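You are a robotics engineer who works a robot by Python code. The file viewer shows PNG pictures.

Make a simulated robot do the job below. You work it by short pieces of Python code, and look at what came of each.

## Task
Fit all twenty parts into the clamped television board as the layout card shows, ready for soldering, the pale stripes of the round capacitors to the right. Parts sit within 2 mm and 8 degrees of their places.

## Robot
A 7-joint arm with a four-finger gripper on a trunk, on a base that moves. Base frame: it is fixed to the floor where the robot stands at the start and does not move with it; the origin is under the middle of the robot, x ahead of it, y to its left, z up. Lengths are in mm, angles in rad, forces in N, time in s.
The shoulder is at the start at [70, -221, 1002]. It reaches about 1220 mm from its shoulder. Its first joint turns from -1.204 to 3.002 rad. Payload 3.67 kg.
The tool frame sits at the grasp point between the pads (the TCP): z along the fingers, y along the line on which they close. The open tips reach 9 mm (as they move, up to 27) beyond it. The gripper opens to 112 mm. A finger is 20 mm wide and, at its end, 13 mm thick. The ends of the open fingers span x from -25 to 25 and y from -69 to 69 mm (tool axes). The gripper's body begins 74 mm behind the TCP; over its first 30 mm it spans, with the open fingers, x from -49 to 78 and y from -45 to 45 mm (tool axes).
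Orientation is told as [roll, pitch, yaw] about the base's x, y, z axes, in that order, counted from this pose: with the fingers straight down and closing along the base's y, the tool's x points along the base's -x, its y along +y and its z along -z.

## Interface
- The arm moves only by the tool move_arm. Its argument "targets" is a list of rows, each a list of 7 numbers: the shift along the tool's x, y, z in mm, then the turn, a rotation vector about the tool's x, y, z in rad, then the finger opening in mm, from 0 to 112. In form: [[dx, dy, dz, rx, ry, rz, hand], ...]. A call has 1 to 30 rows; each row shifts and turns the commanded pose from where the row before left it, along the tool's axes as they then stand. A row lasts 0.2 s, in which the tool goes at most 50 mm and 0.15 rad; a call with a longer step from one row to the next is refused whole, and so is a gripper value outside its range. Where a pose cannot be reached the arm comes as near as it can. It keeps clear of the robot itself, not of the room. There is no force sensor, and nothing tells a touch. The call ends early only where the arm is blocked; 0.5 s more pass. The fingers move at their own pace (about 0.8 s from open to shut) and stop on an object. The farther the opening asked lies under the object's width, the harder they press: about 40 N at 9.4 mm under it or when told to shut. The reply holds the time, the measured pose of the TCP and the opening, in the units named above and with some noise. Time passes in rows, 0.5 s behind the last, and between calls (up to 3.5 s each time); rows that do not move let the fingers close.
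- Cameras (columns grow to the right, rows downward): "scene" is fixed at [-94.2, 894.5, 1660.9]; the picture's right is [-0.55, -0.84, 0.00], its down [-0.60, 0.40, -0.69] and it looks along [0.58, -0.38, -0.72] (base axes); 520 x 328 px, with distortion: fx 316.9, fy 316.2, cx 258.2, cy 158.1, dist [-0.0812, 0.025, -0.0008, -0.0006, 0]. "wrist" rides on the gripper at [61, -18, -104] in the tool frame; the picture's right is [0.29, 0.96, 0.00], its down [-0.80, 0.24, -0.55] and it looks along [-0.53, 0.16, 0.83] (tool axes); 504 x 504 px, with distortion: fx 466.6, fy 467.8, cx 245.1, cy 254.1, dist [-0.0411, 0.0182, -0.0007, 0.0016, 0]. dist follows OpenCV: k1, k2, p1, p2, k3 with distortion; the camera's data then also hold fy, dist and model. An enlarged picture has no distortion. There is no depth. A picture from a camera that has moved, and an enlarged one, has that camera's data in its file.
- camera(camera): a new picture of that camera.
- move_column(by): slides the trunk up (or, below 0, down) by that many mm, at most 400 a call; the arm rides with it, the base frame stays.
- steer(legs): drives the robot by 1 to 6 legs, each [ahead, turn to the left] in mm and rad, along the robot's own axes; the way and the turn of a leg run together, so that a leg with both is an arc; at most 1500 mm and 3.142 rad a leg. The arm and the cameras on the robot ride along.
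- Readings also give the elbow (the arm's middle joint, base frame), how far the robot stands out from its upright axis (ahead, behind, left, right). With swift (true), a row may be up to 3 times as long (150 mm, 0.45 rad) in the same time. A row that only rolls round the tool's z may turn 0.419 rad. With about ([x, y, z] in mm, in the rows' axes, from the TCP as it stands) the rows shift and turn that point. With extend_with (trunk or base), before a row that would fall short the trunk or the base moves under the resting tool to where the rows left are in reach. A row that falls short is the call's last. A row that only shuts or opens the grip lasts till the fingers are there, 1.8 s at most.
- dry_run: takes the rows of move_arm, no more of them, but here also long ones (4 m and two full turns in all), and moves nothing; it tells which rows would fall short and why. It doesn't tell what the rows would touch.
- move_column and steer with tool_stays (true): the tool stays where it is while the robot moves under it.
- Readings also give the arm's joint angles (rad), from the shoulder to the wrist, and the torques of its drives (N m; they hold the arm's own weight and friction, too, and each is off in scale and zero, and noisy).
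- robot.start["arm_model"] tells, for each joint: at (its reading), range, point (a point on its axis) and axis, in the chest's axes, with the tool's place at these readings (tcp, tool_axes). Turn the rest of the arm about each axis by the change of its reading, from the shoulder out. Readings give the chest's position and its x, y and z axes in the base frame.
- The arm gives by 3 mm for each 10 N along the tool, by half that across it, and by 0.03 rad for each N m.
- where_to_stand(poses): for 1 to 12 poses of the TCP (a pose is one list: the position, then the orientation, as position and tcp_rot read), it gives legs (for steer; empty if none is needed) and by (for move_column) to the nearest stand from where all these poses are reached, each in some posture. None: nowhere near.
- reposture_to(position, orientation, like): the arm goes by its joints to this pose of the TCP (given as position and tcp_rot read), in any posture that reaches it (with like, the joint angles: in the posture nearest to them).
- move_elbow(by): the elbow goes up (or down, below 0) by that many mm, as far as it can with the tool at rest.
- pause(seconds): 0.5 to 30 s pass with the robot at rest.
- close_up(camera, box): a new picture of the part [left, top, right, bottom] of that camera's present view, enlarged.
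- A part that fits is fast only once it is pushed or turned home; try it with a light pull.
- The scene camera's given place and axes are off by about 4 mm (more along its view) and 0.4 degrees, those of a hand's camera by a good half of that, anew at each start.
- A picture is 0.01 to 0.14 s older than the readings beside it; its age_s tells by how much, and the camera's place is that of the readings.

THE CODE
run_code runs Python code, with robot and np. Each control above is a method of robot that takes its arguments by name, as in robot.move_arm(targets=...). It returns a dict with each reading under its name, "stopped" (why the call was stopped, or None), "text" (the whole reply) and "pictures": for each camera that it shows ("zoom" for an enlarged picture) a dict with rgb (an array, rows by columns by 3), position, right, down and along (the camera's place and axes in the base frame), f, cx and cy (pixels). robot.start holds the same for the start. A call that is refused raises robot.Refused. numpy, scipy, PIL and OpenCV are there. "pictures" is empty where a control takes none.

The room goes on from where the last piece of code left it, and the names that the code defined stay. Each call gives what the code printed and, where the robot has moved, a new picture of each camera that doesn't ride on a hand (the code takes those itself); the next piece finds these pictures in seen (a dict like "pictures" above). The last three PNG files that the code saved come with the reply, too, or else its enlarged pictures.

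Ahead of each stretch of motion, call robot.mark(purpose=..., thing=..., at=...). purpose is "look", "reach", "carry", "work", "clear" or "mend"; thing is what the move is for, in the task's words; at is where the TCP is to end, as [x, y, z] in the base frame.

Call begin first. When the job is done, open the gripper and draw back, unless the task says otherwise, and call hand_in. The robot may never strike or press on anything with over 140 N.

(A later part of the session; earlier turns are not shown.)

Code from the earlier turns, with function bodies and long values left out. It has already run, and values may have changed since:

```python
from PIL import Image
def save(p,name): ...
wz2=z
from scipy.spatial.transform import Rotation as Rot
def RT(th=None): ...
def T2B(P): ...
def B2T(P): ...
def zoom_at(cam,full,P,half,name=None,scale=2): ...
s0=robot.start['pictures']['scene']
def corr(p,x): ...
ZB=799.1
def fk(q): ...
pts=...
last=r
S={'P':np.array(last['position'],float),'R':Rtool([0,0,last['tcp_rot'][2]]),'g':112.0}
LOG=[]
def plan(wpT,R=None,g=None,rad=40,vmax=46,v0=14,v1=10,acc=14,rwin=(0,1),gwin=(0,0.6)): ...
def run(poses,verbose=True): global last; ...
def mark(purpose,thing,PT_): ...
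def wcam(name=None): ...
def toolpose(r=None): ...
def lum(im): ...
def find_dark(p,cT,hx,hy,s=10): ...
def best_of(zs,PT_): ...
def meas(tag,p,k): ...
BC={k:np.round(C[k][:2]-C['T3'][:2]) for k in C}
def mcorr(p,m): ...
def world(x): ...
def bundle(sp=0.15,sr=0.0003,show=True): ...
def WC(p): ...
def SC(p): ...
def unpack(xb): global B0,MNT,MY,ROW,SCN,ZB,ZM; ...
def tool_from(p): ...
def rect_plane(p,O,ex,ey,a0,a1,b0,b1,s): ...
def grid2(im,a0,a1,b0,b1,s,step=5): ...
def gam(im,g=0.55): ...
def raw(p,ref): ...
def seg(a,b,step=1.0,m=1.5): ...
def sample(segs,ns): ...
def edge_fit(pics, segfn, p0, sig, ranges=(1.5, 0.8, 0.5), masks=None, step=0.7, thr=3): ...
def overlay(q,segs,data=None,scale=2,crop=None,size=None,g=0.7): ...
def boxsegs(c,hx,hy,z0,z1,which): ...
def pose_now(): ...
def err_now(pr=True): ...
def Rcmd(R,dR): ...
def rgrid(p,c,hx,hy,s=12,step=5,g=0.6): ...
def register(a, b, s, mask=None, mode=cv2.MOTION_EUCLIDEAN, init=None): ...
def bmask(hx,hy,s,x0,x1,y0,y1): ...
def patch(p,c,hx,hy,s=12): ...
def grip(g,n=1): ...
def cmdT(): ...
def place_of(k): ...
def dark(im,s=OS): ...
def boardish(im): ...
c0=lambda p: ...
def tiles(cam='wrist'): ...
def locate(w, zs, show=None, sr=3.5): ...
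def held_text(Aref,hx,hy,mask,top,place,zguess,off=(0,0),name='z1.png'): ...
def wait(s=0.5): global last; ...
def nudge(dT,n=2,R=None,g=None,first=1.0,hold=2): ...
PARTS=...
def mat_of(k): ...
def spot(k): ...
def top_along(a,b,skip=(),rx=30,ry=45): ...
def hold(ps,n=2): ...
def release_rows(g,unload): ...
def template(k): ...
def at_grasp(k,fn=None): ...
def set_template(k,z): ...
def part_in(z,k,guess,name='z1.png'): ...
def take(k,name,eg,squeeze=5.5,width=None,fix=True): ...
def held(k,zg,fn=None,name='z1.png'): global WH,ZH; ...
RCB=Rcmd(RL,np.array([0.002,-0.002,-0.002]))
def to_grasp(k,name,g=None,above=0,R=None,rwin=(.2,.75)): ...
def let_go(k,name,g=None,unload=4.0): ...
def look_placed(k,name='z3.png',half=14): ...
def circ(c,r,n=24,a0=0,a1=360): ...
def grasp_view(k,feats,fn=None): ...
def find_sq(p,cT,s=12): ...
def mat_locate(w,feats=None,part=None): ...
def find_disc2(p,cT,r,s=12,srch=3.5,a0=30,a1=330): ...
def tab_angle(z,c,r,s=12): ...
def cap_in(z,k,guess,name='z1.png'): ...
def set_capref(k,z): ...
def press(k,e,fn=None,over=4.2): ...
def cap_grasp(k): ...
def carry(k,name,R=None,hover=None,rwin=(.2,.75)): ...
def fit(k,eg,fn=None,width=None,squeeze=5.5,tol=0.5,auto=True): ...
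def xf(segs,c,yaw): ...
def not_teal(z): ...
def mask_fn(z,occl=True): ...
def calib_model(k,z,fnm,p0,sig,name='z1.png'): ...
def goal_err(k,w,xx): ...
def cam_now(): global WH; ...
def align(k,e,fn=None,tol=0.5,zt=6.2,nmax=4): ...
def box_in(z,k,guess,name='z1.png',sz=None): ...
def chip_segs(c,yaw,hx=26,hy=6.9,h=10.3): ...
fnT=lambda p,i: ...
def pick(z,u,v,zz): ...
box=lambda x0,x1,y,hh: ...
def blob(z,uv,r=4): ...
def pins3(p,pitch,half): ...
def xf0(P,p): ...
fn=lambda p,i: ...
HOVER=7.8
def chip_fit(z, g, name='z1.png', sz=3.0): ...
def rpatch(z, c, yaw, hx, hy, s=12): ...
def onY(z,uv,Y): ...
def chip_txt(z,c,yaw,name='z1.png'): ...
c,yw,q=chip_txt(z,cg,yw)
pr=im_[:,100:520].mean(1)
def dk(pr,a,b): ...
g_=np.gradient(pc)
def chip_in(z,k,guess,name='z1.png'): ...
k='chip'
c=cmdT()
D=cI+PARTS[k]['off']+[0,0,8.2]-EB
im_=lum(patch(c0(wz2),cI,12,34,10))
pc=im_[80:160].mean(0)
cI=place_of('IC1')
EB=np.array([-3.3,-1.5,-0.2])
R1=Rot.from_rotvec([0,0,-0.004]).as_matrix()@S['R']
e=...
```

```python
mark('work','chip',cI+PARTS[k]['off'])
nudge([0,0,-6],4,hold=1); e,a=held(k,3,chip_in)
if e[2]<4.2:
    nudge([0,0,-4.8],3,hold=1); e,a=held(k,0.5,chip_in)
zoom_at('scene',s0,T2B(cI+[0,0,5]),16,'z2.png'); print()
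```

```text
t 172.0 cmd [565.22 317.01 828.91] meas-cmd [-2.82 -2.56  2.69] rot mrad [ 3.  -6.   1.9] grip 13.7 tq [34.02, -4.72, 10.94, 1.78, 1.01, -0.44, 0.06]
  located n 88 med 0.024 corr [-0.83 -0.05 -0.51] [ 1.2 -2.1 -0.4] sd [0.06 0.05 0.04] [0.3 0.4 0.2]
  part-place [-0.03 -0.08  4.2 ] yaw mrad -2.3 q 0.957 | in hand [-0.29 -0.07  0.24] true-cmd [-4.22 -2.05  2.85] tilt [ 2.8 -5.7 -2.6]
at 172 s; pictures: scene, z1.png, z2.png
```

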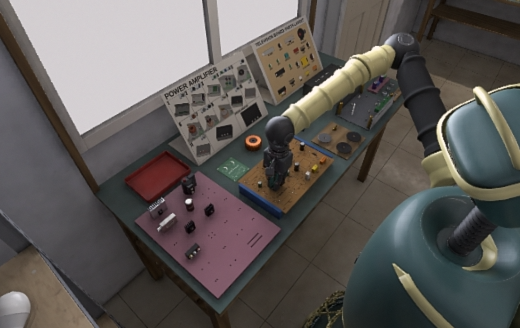

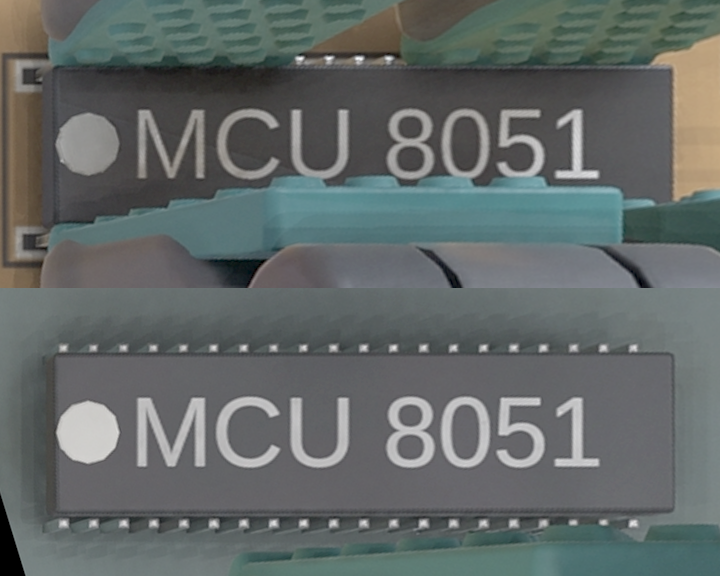

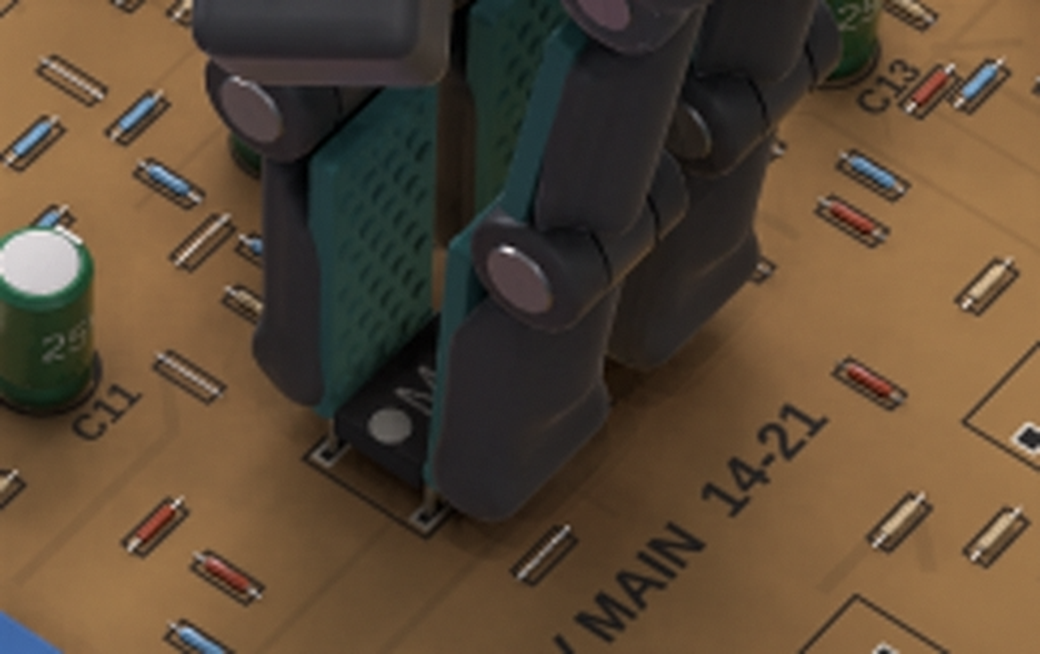

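```python
nudge([0,0,-3.5],3,hold=1); e,a=held(k,3,chip_in)
if e[2]<3.4 and e[2]>0.2:
    nudge([0,0,-(e[2]+1.2)],3,hold=1); e,a=held(k,0.3,chip_in)
zoom_at('scene',s0,T2B(cI+[0,0,5]),16,'z2.png'); print()
```

```text
t 172.9 cmd [565.22 317.01 825.41] meas-cmd [-3.42 -1.76  5.19] rot mrad [ 6.  -5.  -0.1] grip 13.7 tq [32.03, -3.64, 9.46, 1.56, 0.6, -0.15, 0.09]
  located n 86 med 0.024 corr [-0.81 -0.25 -0.21] [ 1.  -1.3 -0.3] sd [0.06 0.05 0.04] [0.3 0.4 0.2]
  part-place [0.01 0.03 2.34] yaw mrad -2.7 q 0.958 | in hand [-0.22 -0.05  0.41] true-cmd [-4.11 -1.92  4.64] tilt [ 6.  -4.8 -2.4]
t 173.8 cmd [565.22 317.01 821.88] meas-cmd [-2.53 -1.92  6.32] rot mrad [ 2.  -7.  -0.1] grip 13.7 tq [32.71, -5.08, 9.71, 2.22, 0.86, -0.46, 0.15]
  located n 82 med 0.024 corr [-0.63 -0.52 -0.76] [ 1.6 -0.4 -0.5] sd [0.06 0.05 0.04] [0.4 0.4 0.2]
  part-place [-0.02  0.11 -0.72] yaw mrad -2.5 q 0.958 | in hand [-0.13 -0.1   0.33] true-cmd [-4.05 -1.89  5.05] tilt [ 3.4 -5.9 -2.4]
at 174 s; pictures: scene, z1.png, z2.png
```

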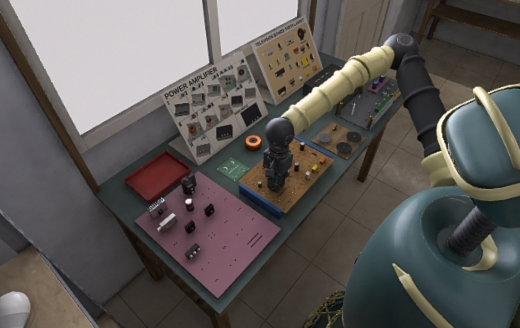

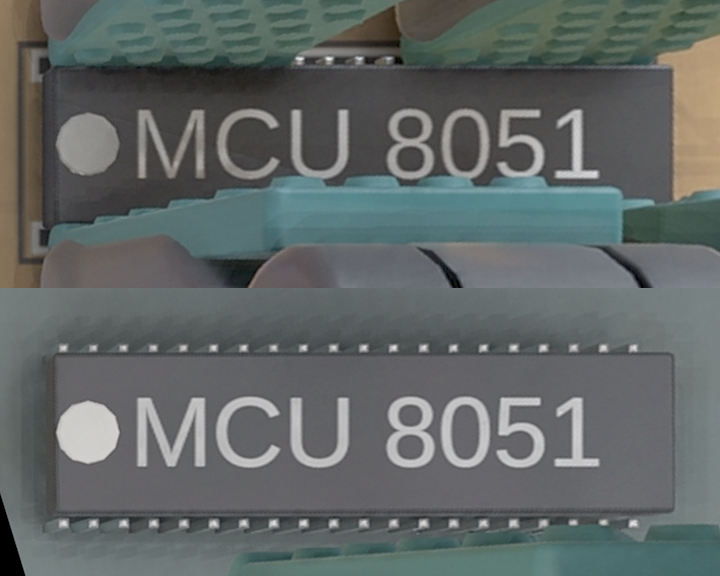

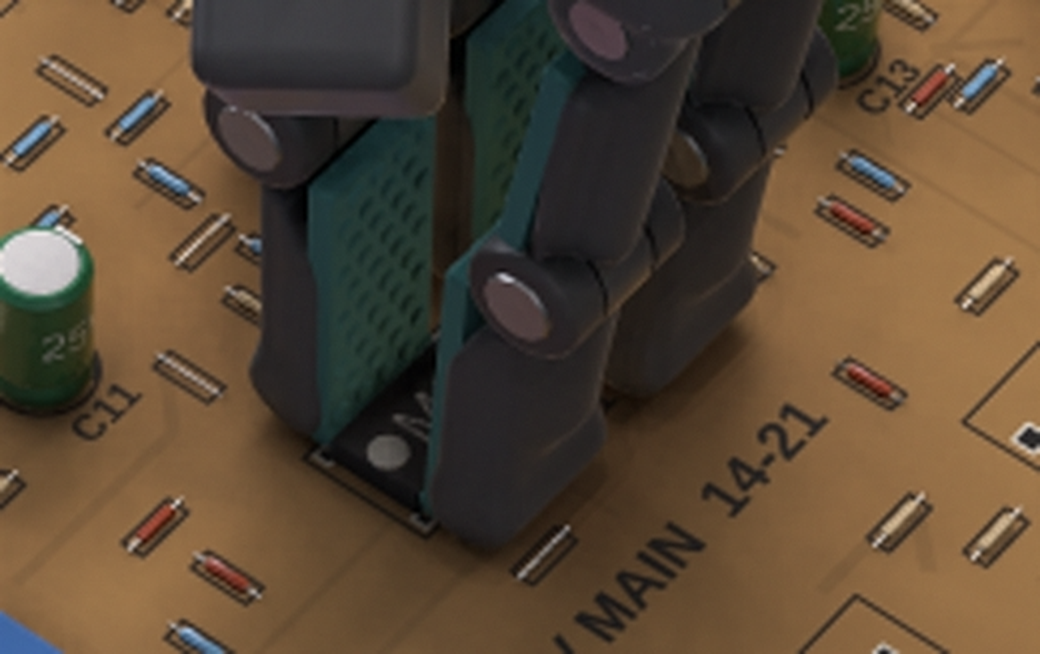

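```python
nudge([0,0,-1.3],1,hold=1); e,a=held(k,-0.7,chip_in)
```

```text
t 174.3 cmd [565.22 317.01 820.58] meas-cmd [-2.53 -1.92  7.62] rot mrad [-0.  -7.  -0.1] grip 13.7 tq [30.92, -4.66, 8.98, 2.86, 0.97, -0.63, 0.05]
  located n 82 med 0.024 corr [-0.56 -0.52 -0.74] [ 1.6 -0.4 -0.5] sd [0.06 0.05 0.04] [0.4 0.4 0.2]
  part-place [-0.05  0.18 -0.64] yaw mrad -2.2 q 0.957 | in hand [-0.11 -0.12  0.21] true-cmd [-4.06 -1.83  6.3 ] tilt [ 1.6 -6.4 -2.4]
at 174 s; pictures: scene, z1.png
```

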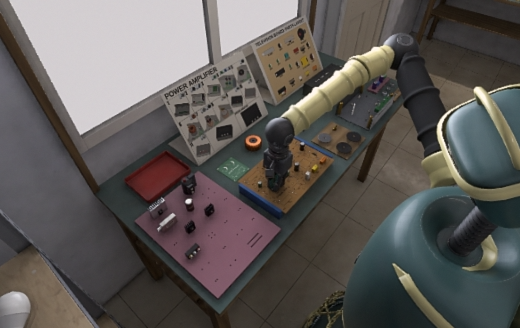

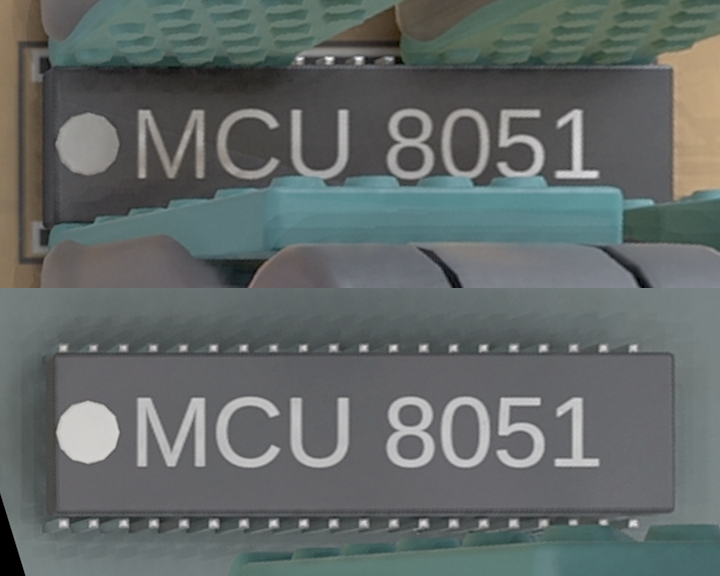

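```python
let_go('chip','chip',g=21,unload=6.6); NAME='jacks'; k='jacks'
PARTS[k].update(w=22,tip=5.0,goff=np.array([-3.3,0,0]),half=120); EM=np.array([-2.3,-0.7,-0.2])
G=to_grasp(k,NAME,g=32); w=wcam('w.png'); xx=mat_locate(w); z=corr(WC(zoom_at('wrist',w,T2B(mat_of(k)+[-3,0,16]),120)),xx)
Image.fromarray(np.vstack([rgrid(z,mat_of(k)+[0,0,21.5],20,32,12,g=.5),rgrid(z,mat_of(k)+[0,0,10.7],20,32,12,g=.5)])).save('z1.png')
PARTS['chip']['h']=4.3; look_placed('chip',half=12); print(mat_of(k)); eg=goal_err(k,w,xx)
```

```text
t 178.7 cmd [607.72 665.69 803.49] meas-cmd [-2.39 -1.3   2.61] rot mrad [ 7.  -1.   2.9] grip 32.0 tq [44.2, 7.85, 16.43, -1.71, 0.14, -0.82, 0.06]
  mat corr ['1600V', '1600V', 'driver', 'driver', 'driver', 'driver', '160Vc', '160Vc'] [-0.38  0.01 -0.95] [0.69 0.11 1.47] true-cmd [-3.53 -1.83  0.97] res [-0.06 -0.01 -0.02 -0.05  0.02 -0.01  0.02 -0.01  0.12  0.    0.1   0.01 -0.02  0.02 -0.04  0.06]
[608.72 664.99 771.29]
  tool-goal [-1.23 -1.13  1.17]
at 179 s; pictures: scene, w.png, z1.png, z3.png
```

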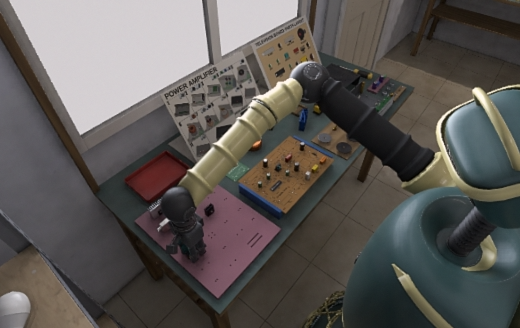

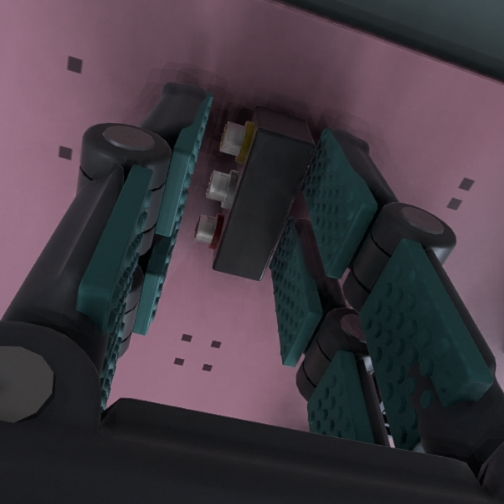

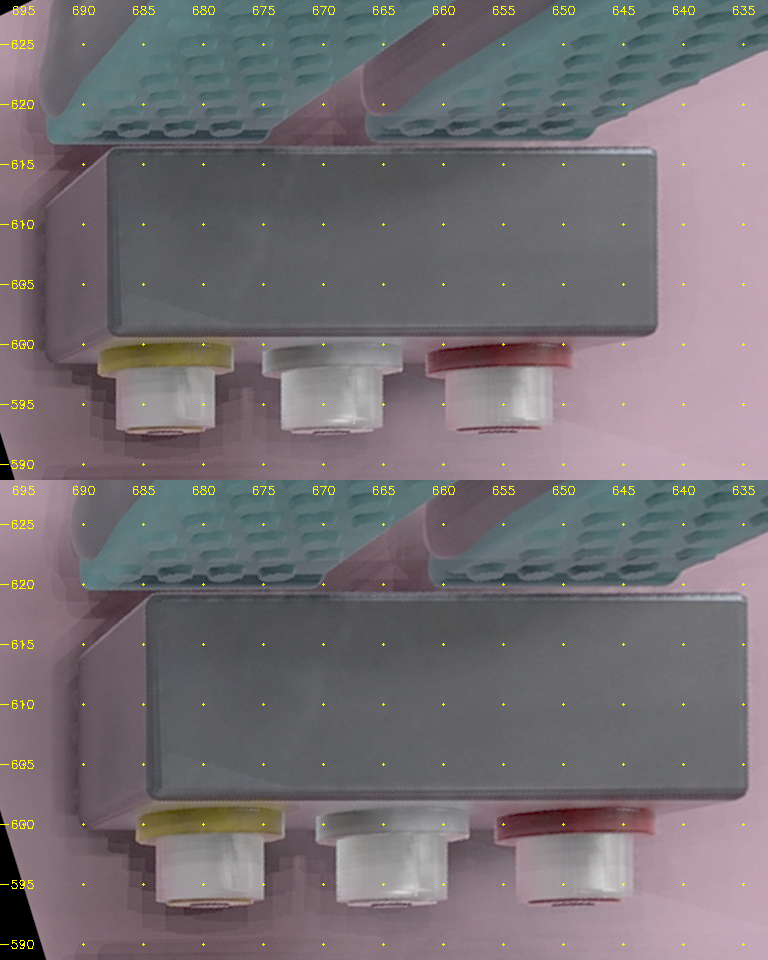

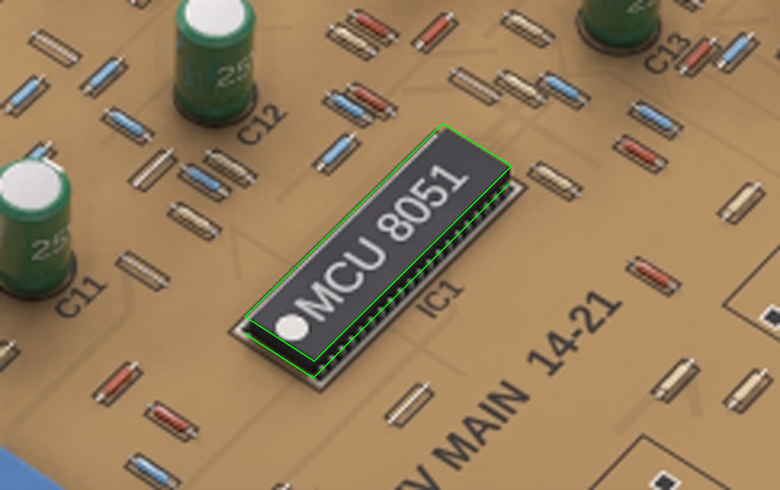

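```python
EM=np.array([-3.0,-1.4,0.4]); EB=np.array([-3.7,-1.7,-0.2])
calib_model(k,z,lambda p:boxsegs((p[0],p[1]),p[2],p[3],0,21.5,'tf tb tl tr vbl'),[0,0,7.7,22.9],[.5,.5,.5,.5])
PARTS[k]['goff']=np.array([-3.95,0,0]); eg=goal_err(k,w,xx)
take(k,NAME,eg,width=23,squeeze=4.5); PARTS[k]['off'][0]=-3.95
w=wcam(); zoom_at('wrist',w,T2B(mat_of(k)+[-3,0,16]),120,'z2.png',1.6); print()
```

```text
model [-0.23  0.09  7.84 22.88] [  0.04 285.  ]
   box dz 0.0 fit [  0.04 287.  ]
  self check [0. 0. 0.] 0.0
  tool-goal [-0.58 -1.13  1.17]
t 179.3 cmd [607.72 665.69 803.49] meas-cmd [-2.23 -1.45  2.41] rot mrad [ 7.  -1.   2.9] grip 23.1 tq [44.7, 7.34, 16.35, -2.58, 0.08, -0.74, 0.1]
at 179 s; pictures: scene, z1.png, z2.png
```

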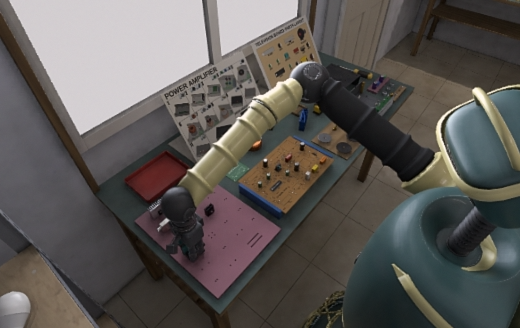

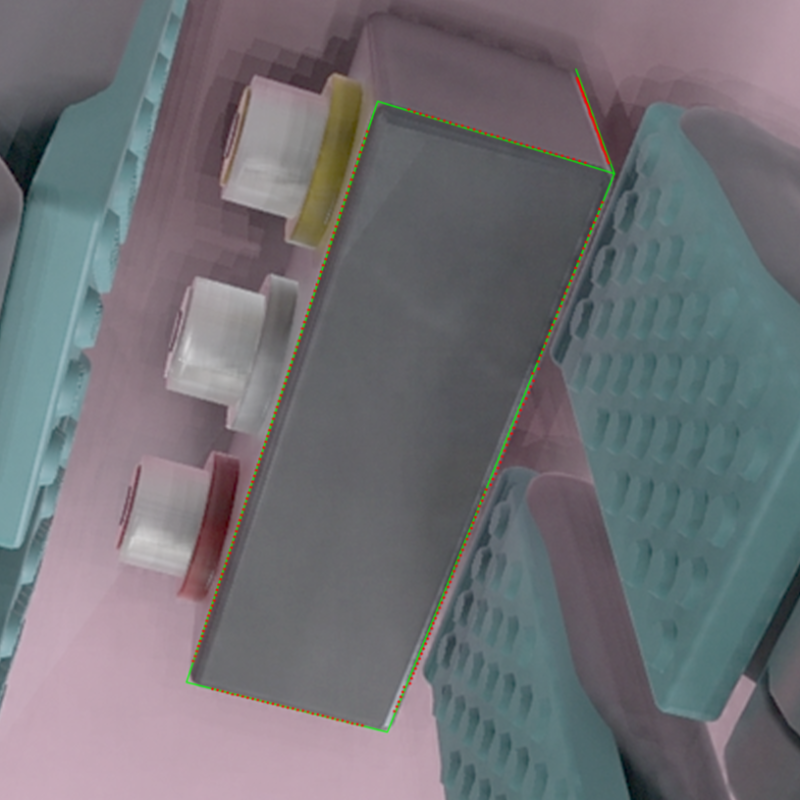

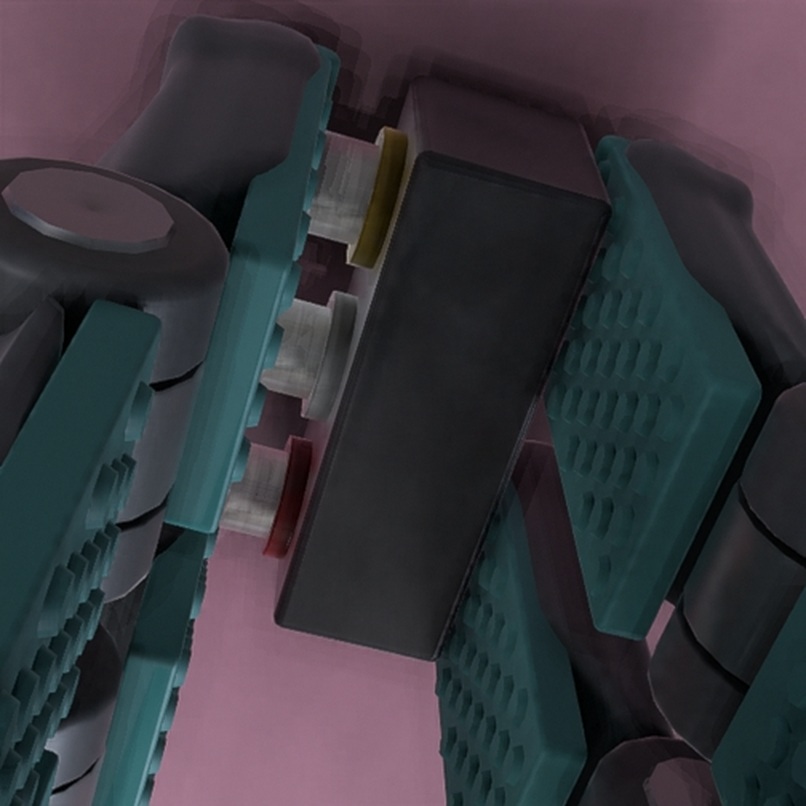

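```python
def place(k,fn,tol=0.5,over=4.4,lim=1.3):
    carry(k,NAME); e,a=held(k,HOVER,fn)
    w,xx=WH; ih=B2T(tool_from(w)[0]+xx[:3])-place_of(PARTS[k]['k'])-e-PARTS[k]['off']
    if np.abs(ih).max()<lim and abs(a)*PARTS[k]['ly']/2<0.3 and 5.8<e[2]<10.5:
        e,ok=align(k,e,fn,tol)
        if ok: e,a=press(k,e,fn,over); print('PRESSED')
    return e,a
e,a=place(k,box_in)
```

```text
t 182.7 cmd [498.92 340.53 840.84] meas-cmd [-3.18  1.25 -0.44] rot mrad [ 2.  -4.   4.9] grip 23.1 tq [36.75, -2.72, 14.25, 0.22, 0.63, -0.62, -0.03]
  located n 63 med 0.024 corr [-1.28  0.04  0.13] [ 1.5 -1.8  0.1] sd [0.09 0.08 0.09] [0.5 0.6 0.3]
   box dz 0.02 fit [  0.07 287.  ]
  part-place [-1.41  1.73  6.23] yaw mrad 1.6 q 0.067 | in hand [ 0.72 -0.3   0.4 ] true-cmd [-4.2  -0.12 -1.36] tilt [ 1.2 -3.1  6.1]
t 183.6 cmd [500.1  339.56 840.78] meas-cmd [-3.55 -0.31 -0.28] rot mrad [ 4.  -1.   3.9] grip 23.1 tq [36.99, -3.45, 13.81, -1.91, -0.15, -0.65, 0.0]
  located n 60 med 0.02 corr [-1.48 -1.2  -0.35] [ 1.8 -1.3  0.4] sd [0.1  0.08 0.1 ] [0.5 0.7 0.2]
  now [-1.33 -0.69  6.17]
t 184.5 cmd [500.91 340.27 840.87] meas-cmd [-5.3   0.4  -0.47] rot mrad [-0.   6.   2.8] grip 23.1 tq [36.41, -3.48, 14.71, -3.5, -0.84, -1.34, 0.03]
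  located n 60 med 0.022 corr [-0.57 -0.16 -1.74] [ 0.9 -0.4  0.7] sd [0.1  0.08 0.1 ] [0.5 0.7 0.3]
  now [-1.21  0.29  6.75]
t 185.4 cmd [501.55 340.13 840.92] meas-cmd [-5.93  0.54 -0.52] rot mrad [5.  5.  3.9] grip 23.1 tq [37.19, -1.93, 13.98, -3.55, -0.92, -0.6, -0.05]
  located n 61 med 0.024 corr [-0.88 -0.55 -0.27] [ 1.4 -0.8  0.9] sd [0.1  0.08 0.1 ] [0.5 0.7 0.3]
  now [-1.19  0.55  6.75]
t 186.3 cmd [501.94 339.82 840.95] meas-cmd [-6.03  0.77 -0.45] rot mrad [5.  8.  3.9] grip 23.1 tq [37.7, -1.69, 14.25, -5.26, -1.74, -0.43, 0.0]
  located n 61 med 0.023 corr [-0.75  0.15 -0.18] [ 2.1 -2.2  2. ] sd [0.1  0.08 0.1 ] [0.5 0.7 0.3]
  now [-1.07  0.5   6.78]
at 186 s; pictures: scene, z1.png
```

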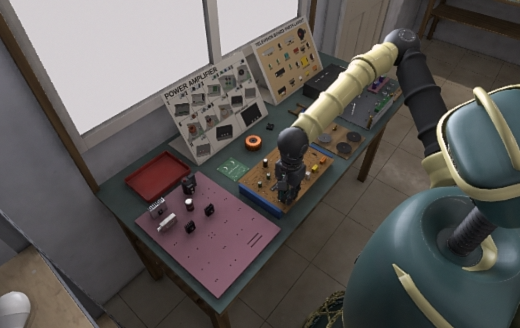

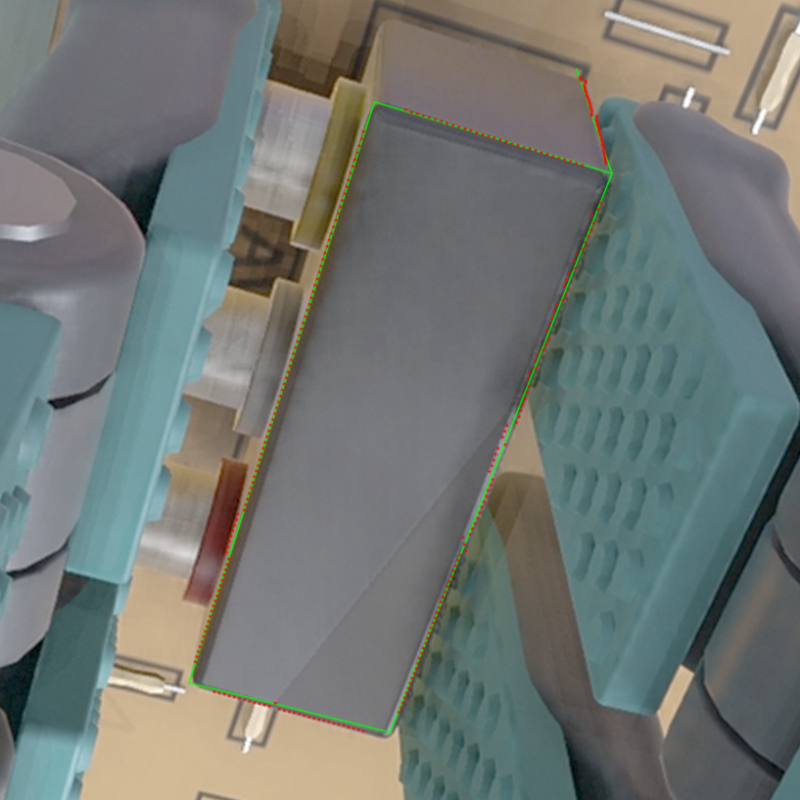

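```python
e,a=held(k,6.8,box_in,name='z1.png'); c=place_of('AV')+e
zs=SC(zoom_at('scene',s0,T2B(place_of('AV')+[0,10,8]),13))
sg=xf(boxsegs((0,0),7.6,22.9,0,21.5,'tl tb bl vbl'),c,a)+[(c+[0,18,0],c+[0,18,-7])]+boxsegs(place_of('AV')+[0,18,0],1.4,1.4,ZB,ZB,'tf tb tl tr')
Image.fromarray(np.vstack([overlay(zs,sg,None,2,g=0.5),overlay(zs,[],None,2,g=0.5)])).save('z2.png')
Image.fromarray(np.vstack([rgrid(ZH,c+[0,0,21.5],20,32,12,g=.5),rgrid(ZH,c*[1,1,0]+[0,8,ZB],20,32,12,g=.5)])).save('z3.png'); print(c,place_of('AV'))
```

```text
located n 61 med 0.023 corr [-0.75  0.15 -0.18] [ 2.1 -2.1  2. ] sd [0.1  0.08 0.1 ] [0.5 0.7 0.2]
   box dz 0.01 fit [  0.06 287.  ]
  part-place [-0.9   0.52  7.2 ] yaw mrad 4.2 q 0.055 | in hand [ 0.85 -0.5   0.05] true-cmd [-6.57 -0.81 -0.86] tilt [4.  9.9 6.9]
[498.46 340.63 806.86] [499.37 340.11 799.67]
at 186 s; pictures: z1.png, z2.png, z3.png
```

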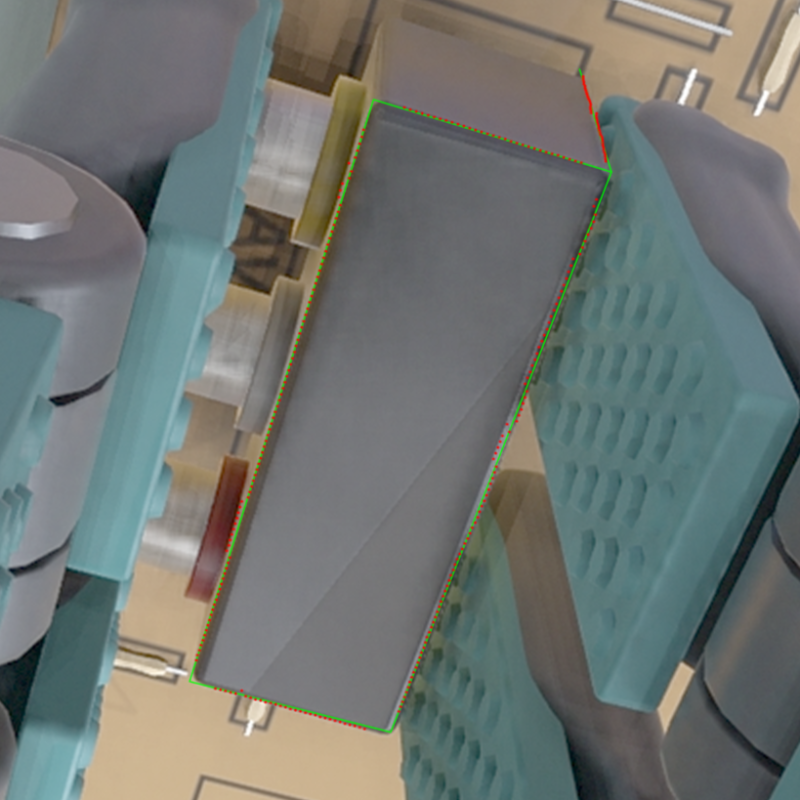

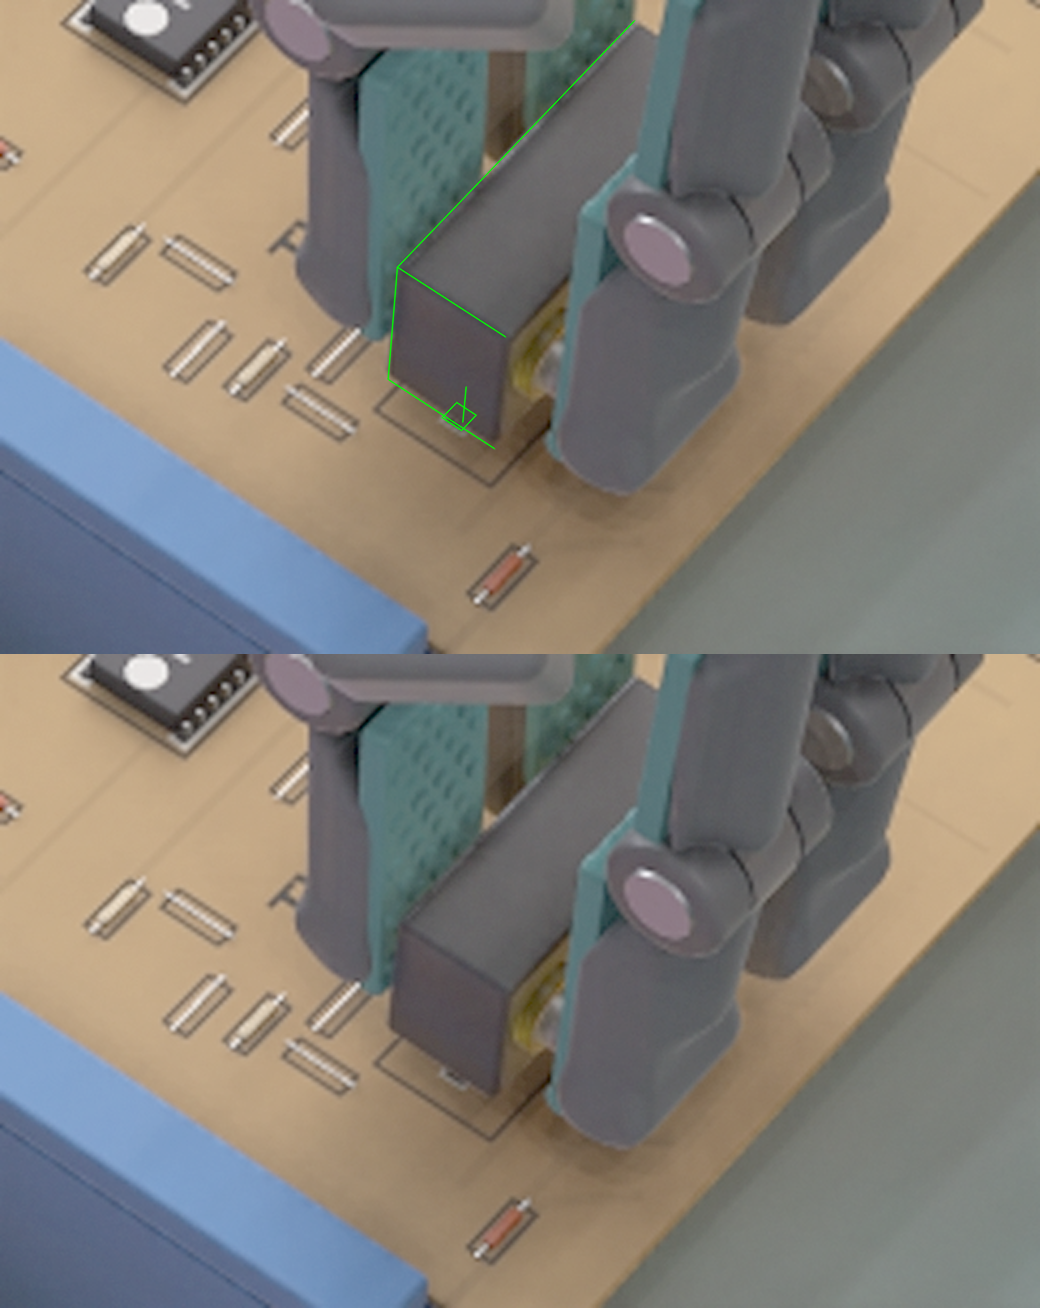

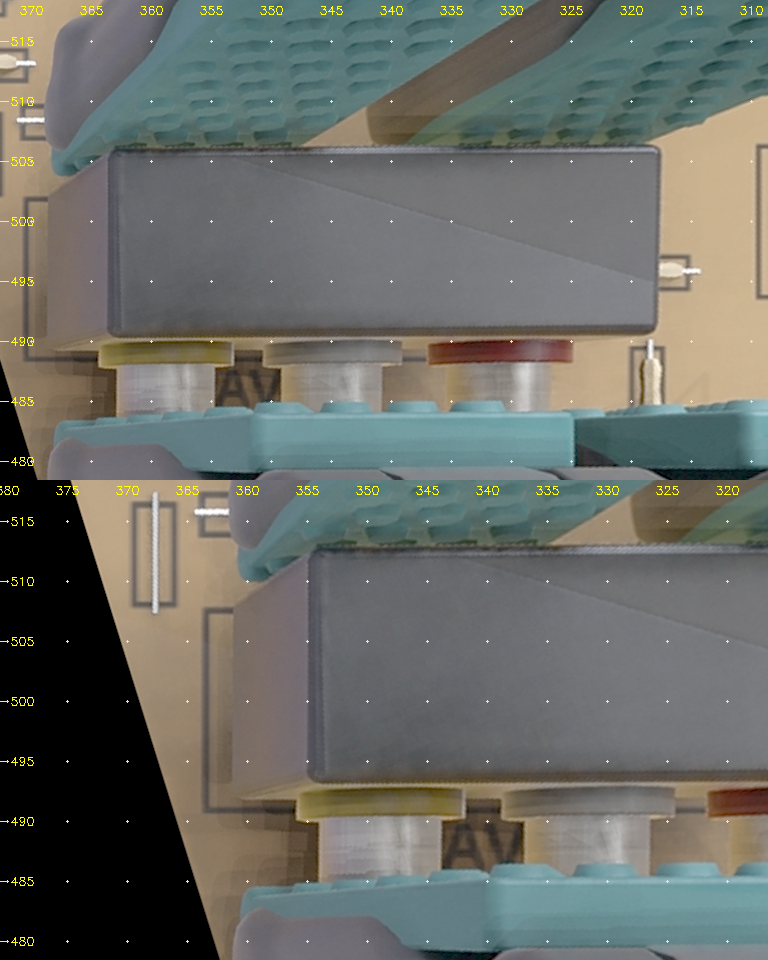

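```python
zs=SC(zoom_at('scene',s0,T2B(mat_of('jacks')),16)); mj=mat_of('jacks')
for s_ in(18,-18): print(find_sq(zs,mj+[0,s_,0])-mj)
Image.fromarray(rgrid(zs,mj,14,30,12)).save('z1.png')
q=np.array(last['joint angles']); pp,Rr,pts,axs=fk(q); Rc=np.array(last['chest axes']).T
J=np.cross(axs,pp+Rr@[0,0,38]-pts)@Rc.T@RT()/1000
base=np.array([36.9,-3.2,14.3,-0.9,0.15,-0.7,0.06])
for L in LOG[-5:]:
    dt=np.array(L[3]['joint torques'])-base; wgt=1/np.array([.6,.6,.5,.5,.15,.15,.1]); F=np.linalg.lstsq(J*wgt[:,None],-dt*wgt,rcond=None)[0]; print(F,(J@F+dt))
```

```text
Traceback (most recent call last):
  File "code103", line 3, in <module>
    for s_ in(18,-18): print(find_sq(zs,mj+[0,s_,0])-mj)
                             ~~~~~~~~~~~~~~~~~~~~~~~^~~
TypeError: unsupported operand type(s) for -: 'NoneType' and 'float'
at 186 s; pictures: 1273_zoom.png
```

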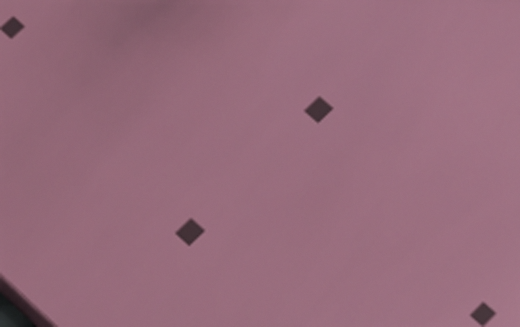

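```python
for s_ in(18,-18): print(find_dark(zs,mj+[0,s_,0],2.2,2.2)-mj)
Image.fromarray(rgrid(zs,mj,14,30,12)).save('z1.png')
q=np.array(last['joint angles']); pp,Rr,pts,axs=fk(q); Rc=np.array(last['chest axes']).T
J=np.cross(axs,pp+Rr@[0,0,38]-pts)@Rc.T@RT()/1000
base=np.array([36.9,-3.2,14.3,-0.9,0.15,-0.7,0.06])
for L in LOG[-5:]:
    dt=np.array(L[3]['joint torques'])-base; wgt=1/np.array([.6,.6,.5,.5,.15,.15,.1]); F=np.linalg.lstsq(J*wgt[:,None],-dt*wgt,rcond=None)[0]; print(F,(J@F+dt))
```

```text
[-0.47 18.18  0.  ]
[ -0.51 -17.83   0.  ]
[ 1.98  0.28 -0.6 ] [-0.02  0.6  -0.04  0.12 -0.   -0.05 -0.09]
[-1.41  0.28  0.87] [ 0.18 -0.44 -0.19 -0.35  0.06  0.02 -0.06]
[-4.47 -2.13  2.09] [-0.44 -0.05  0.21 -0.4   0.06  0.04 -0.03]
[-4.52  0.99  0.97] [-0.21  0.47 -0.02 -0.32  0.07 -0.03 -0.11]
[-7.67  1.8   0.85] [-0.39  0.06  0.19 -0.31  0.05  0.02 -0.06]
at 186 s; pictures: z1.png
```

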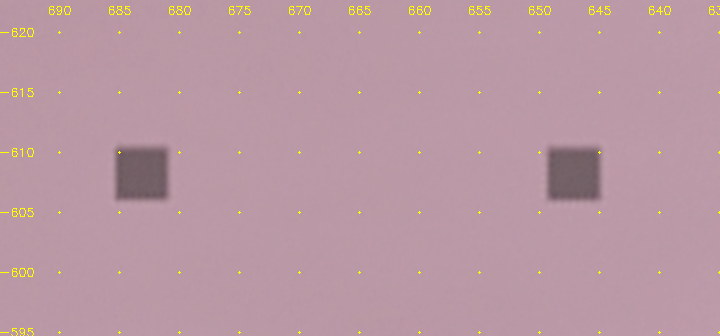

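```python
mark('mend','jacks',cmdT()+[-2,0,4])
def force(base=None):
    q=np.array(last['joint angles']); pp,Rr,pts,axs=fk(q); Rc=np.array(last['chest axes']).T
    J=np.cross(axs,pp+Rr@[0,0,38]-pts)@Rc.T@RT()/1000; dt=np.array(last['joint torques'])-base; wgt=1/np.array([.6,.6,.5,.5,.15,.15,.1])
    return np.linalg.lstsq(J*wgt[:,None],-dt*wgt,rcond=None)[0]
P0=S['P'].copy(); run(hold([(P0+T2B([-1.8,0,1.0]),S['R'],S['g']),(P0+T2B([-1.8,0,4.0]),S['R'],S['g'])],3)); print(force(base))
e,a=held(k,11,box_in,name='z1.png'); c=place_of('AV')+e
zs=SC(zoom_at('scene',s0,T2B(place_of('AV')+[0,14,5]),9))
sg=xf(boxsegs((0,0),7.6,22.9,0,21.5,'tl tb bl vbl'),c,a)+[(c+[0,18,0],c+[0,18,-6])]
Image.fromarray(np.vstack([overlay(zs,sg,None,2,g=0.5),overlay(zs,[],None,2,g=0.5)])).save('z2.png')
```

```text
t 187.4 cmd [500.14 339.82 844.95] meas-cmd [-2.77 -0.61  1.45] rot mrad [ 3.  -1.   3.9] grip 23.1 tq [36.17, -3.56, 13.93, -0.88, 0.12, -0.76, 0.08]
[-0.17 -0.3   1.49]
  located n 70 med 0.024 corr [-1.94 -1.23  1.04] [ 1.7 -1.2  0.5] sd [0.1  0.07 0.09] [0.4 0.6 0.2]
   box dz 0.01 fit [  0.04 287.  ]
  part-place [ 0.24 -0.36 10.94] yaw mrad 4.2 q 0.039 | in hand [ 0.79 -0.35  0.32] true-cmd [-3.69 -1.55 -0.85] tilt [ 2.2 -0.7  7.4]
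at 187 s; pictures: scene, z1.png, z2.png
```

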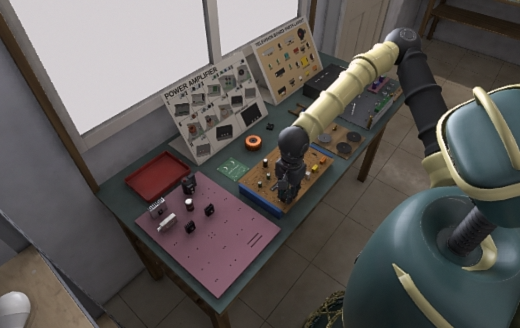

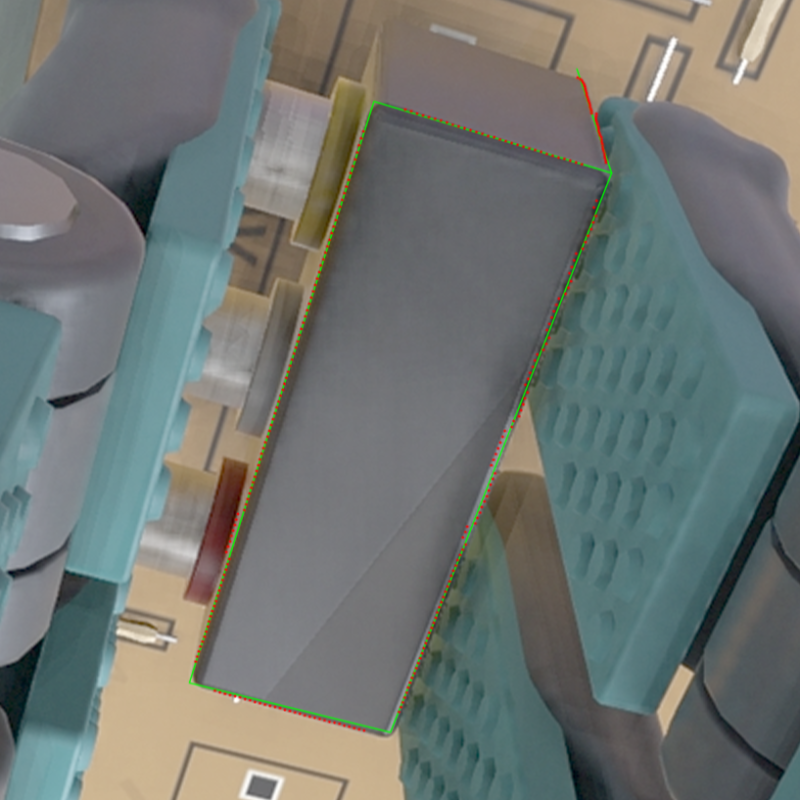

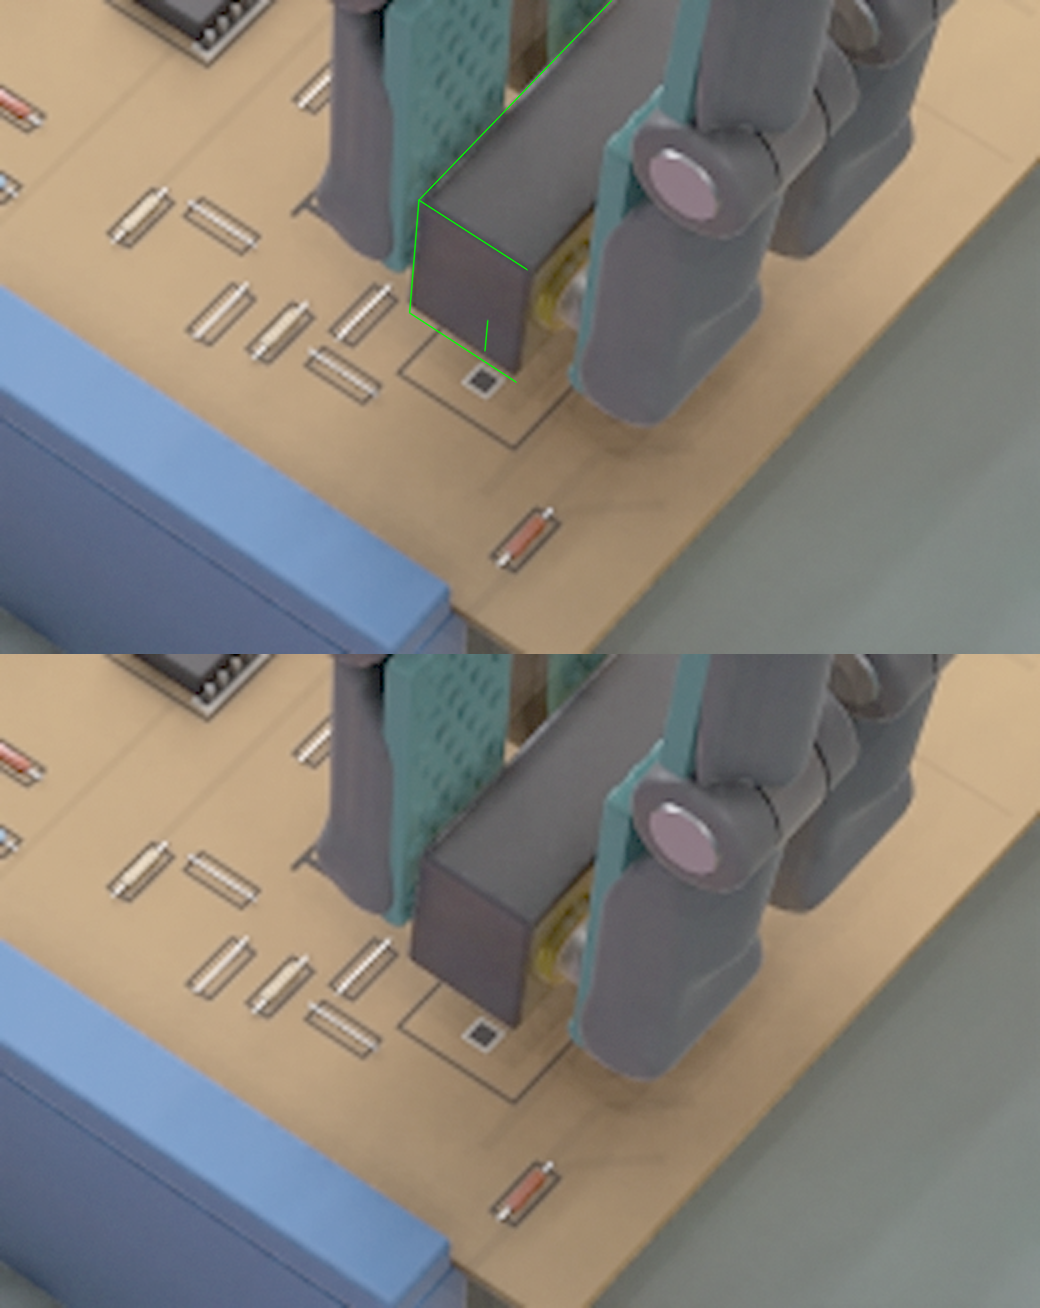

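```python
mark('carry','jacks',place_of('AV')+PARTS[k]['off'])
nudge([-0.15,0.2,-4.4],3,first=.33,hold=2); print(force(base)); e,a=held(k,6.5,box_in)
```

```text
t 188.5 cmd [499.99 340.02 840.55] meas-cmd [-3.65 -2.17  0.25] rot mrad [4.  3.  3.9] grip 23.1 tq [36.87, -3.36, 13.48, -2.23, -0.68, -0.64, 0.01]
[-3.18  0.48  2.21]
  located n 60 med 0.022 corr [-0.15 -1.27 -1.06] [ 2.9 -1.8 -0.3] sd [0.1  0.08 0.1 ] [0.5 0.7 0.3]
   box dz 0.01 fit [  0.04 287.  ]
  part-place [-1.01 -0.39  6.93] yaw mrad 5.5 q 0.045 | in hand [ 0.82 -0.52  0.29] true-cmd [-4.76 -1.94 -0.49] tilt [2.7 3.2 6.4]
at 189 s; pictures: scene, z1.png
```

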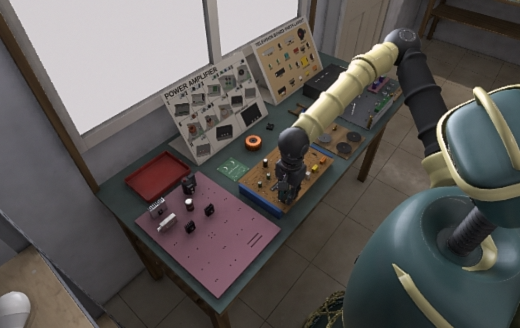

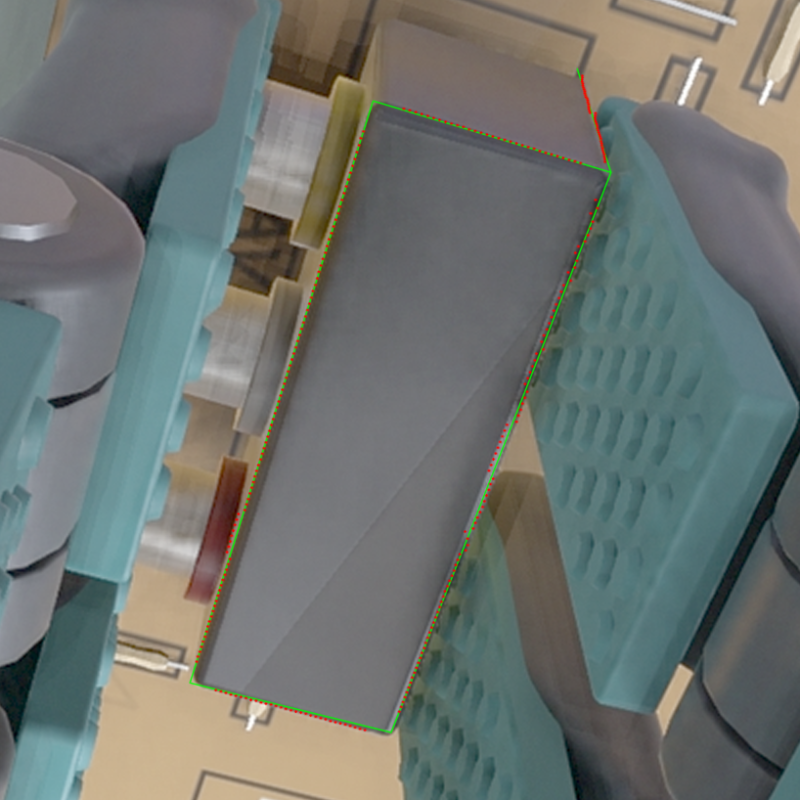

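```python
mark('work','jacks',place_of('AV')+PARTS[k]['off'])
nudge([-1.2,0.3,-3.0],3,first=.66,hold=2); print(force(base)); e,a=held(k,4,box_in)
c=place_of('AV')+e; zs=SC(zoom_at('scene',s0,T2B(place_of('AV')+[0,14,8]),9))
sg=xf(boxsegs((0,0),7.6,22.9,0,21.5,'tl tb bl vbl vfl'),c,a)
Image.fromarray(overlay(zs,sg,None,2,g=0.5)).save('z2.png')
```

```text
t 189.6 cmd [498.79 340.32 837.55] meas-cmd [-2.11 -0.28 -0.35] rot mrad [ 3.  -5.   1.9] grip 23.1 tq [35.8, -2.85, 13.04, -1.42, -0.13, -0.49, 0.03]
[-1.23  0.94  2.86]
  located n 59 med 0.021 corr [-1.84 -0.88  0.09] [ 1.3 -2.4 -0. ] sd [0.1  0.08 0.1 ] [0.5 0.7 0.3]
   box dz 0.01 fit [  0.04 287.  ]
  part-place [-1.19  0.69  4.29] yaw mrad 1.4 q 0.04 | in hand [ 0.61 -0.3   0.36] true-cmd [-3.95 -0.95 -0.06] tilt [ 1.4 -2.4  2.7]
at 190 s; pictures: scene, z1.png, z2.png
```

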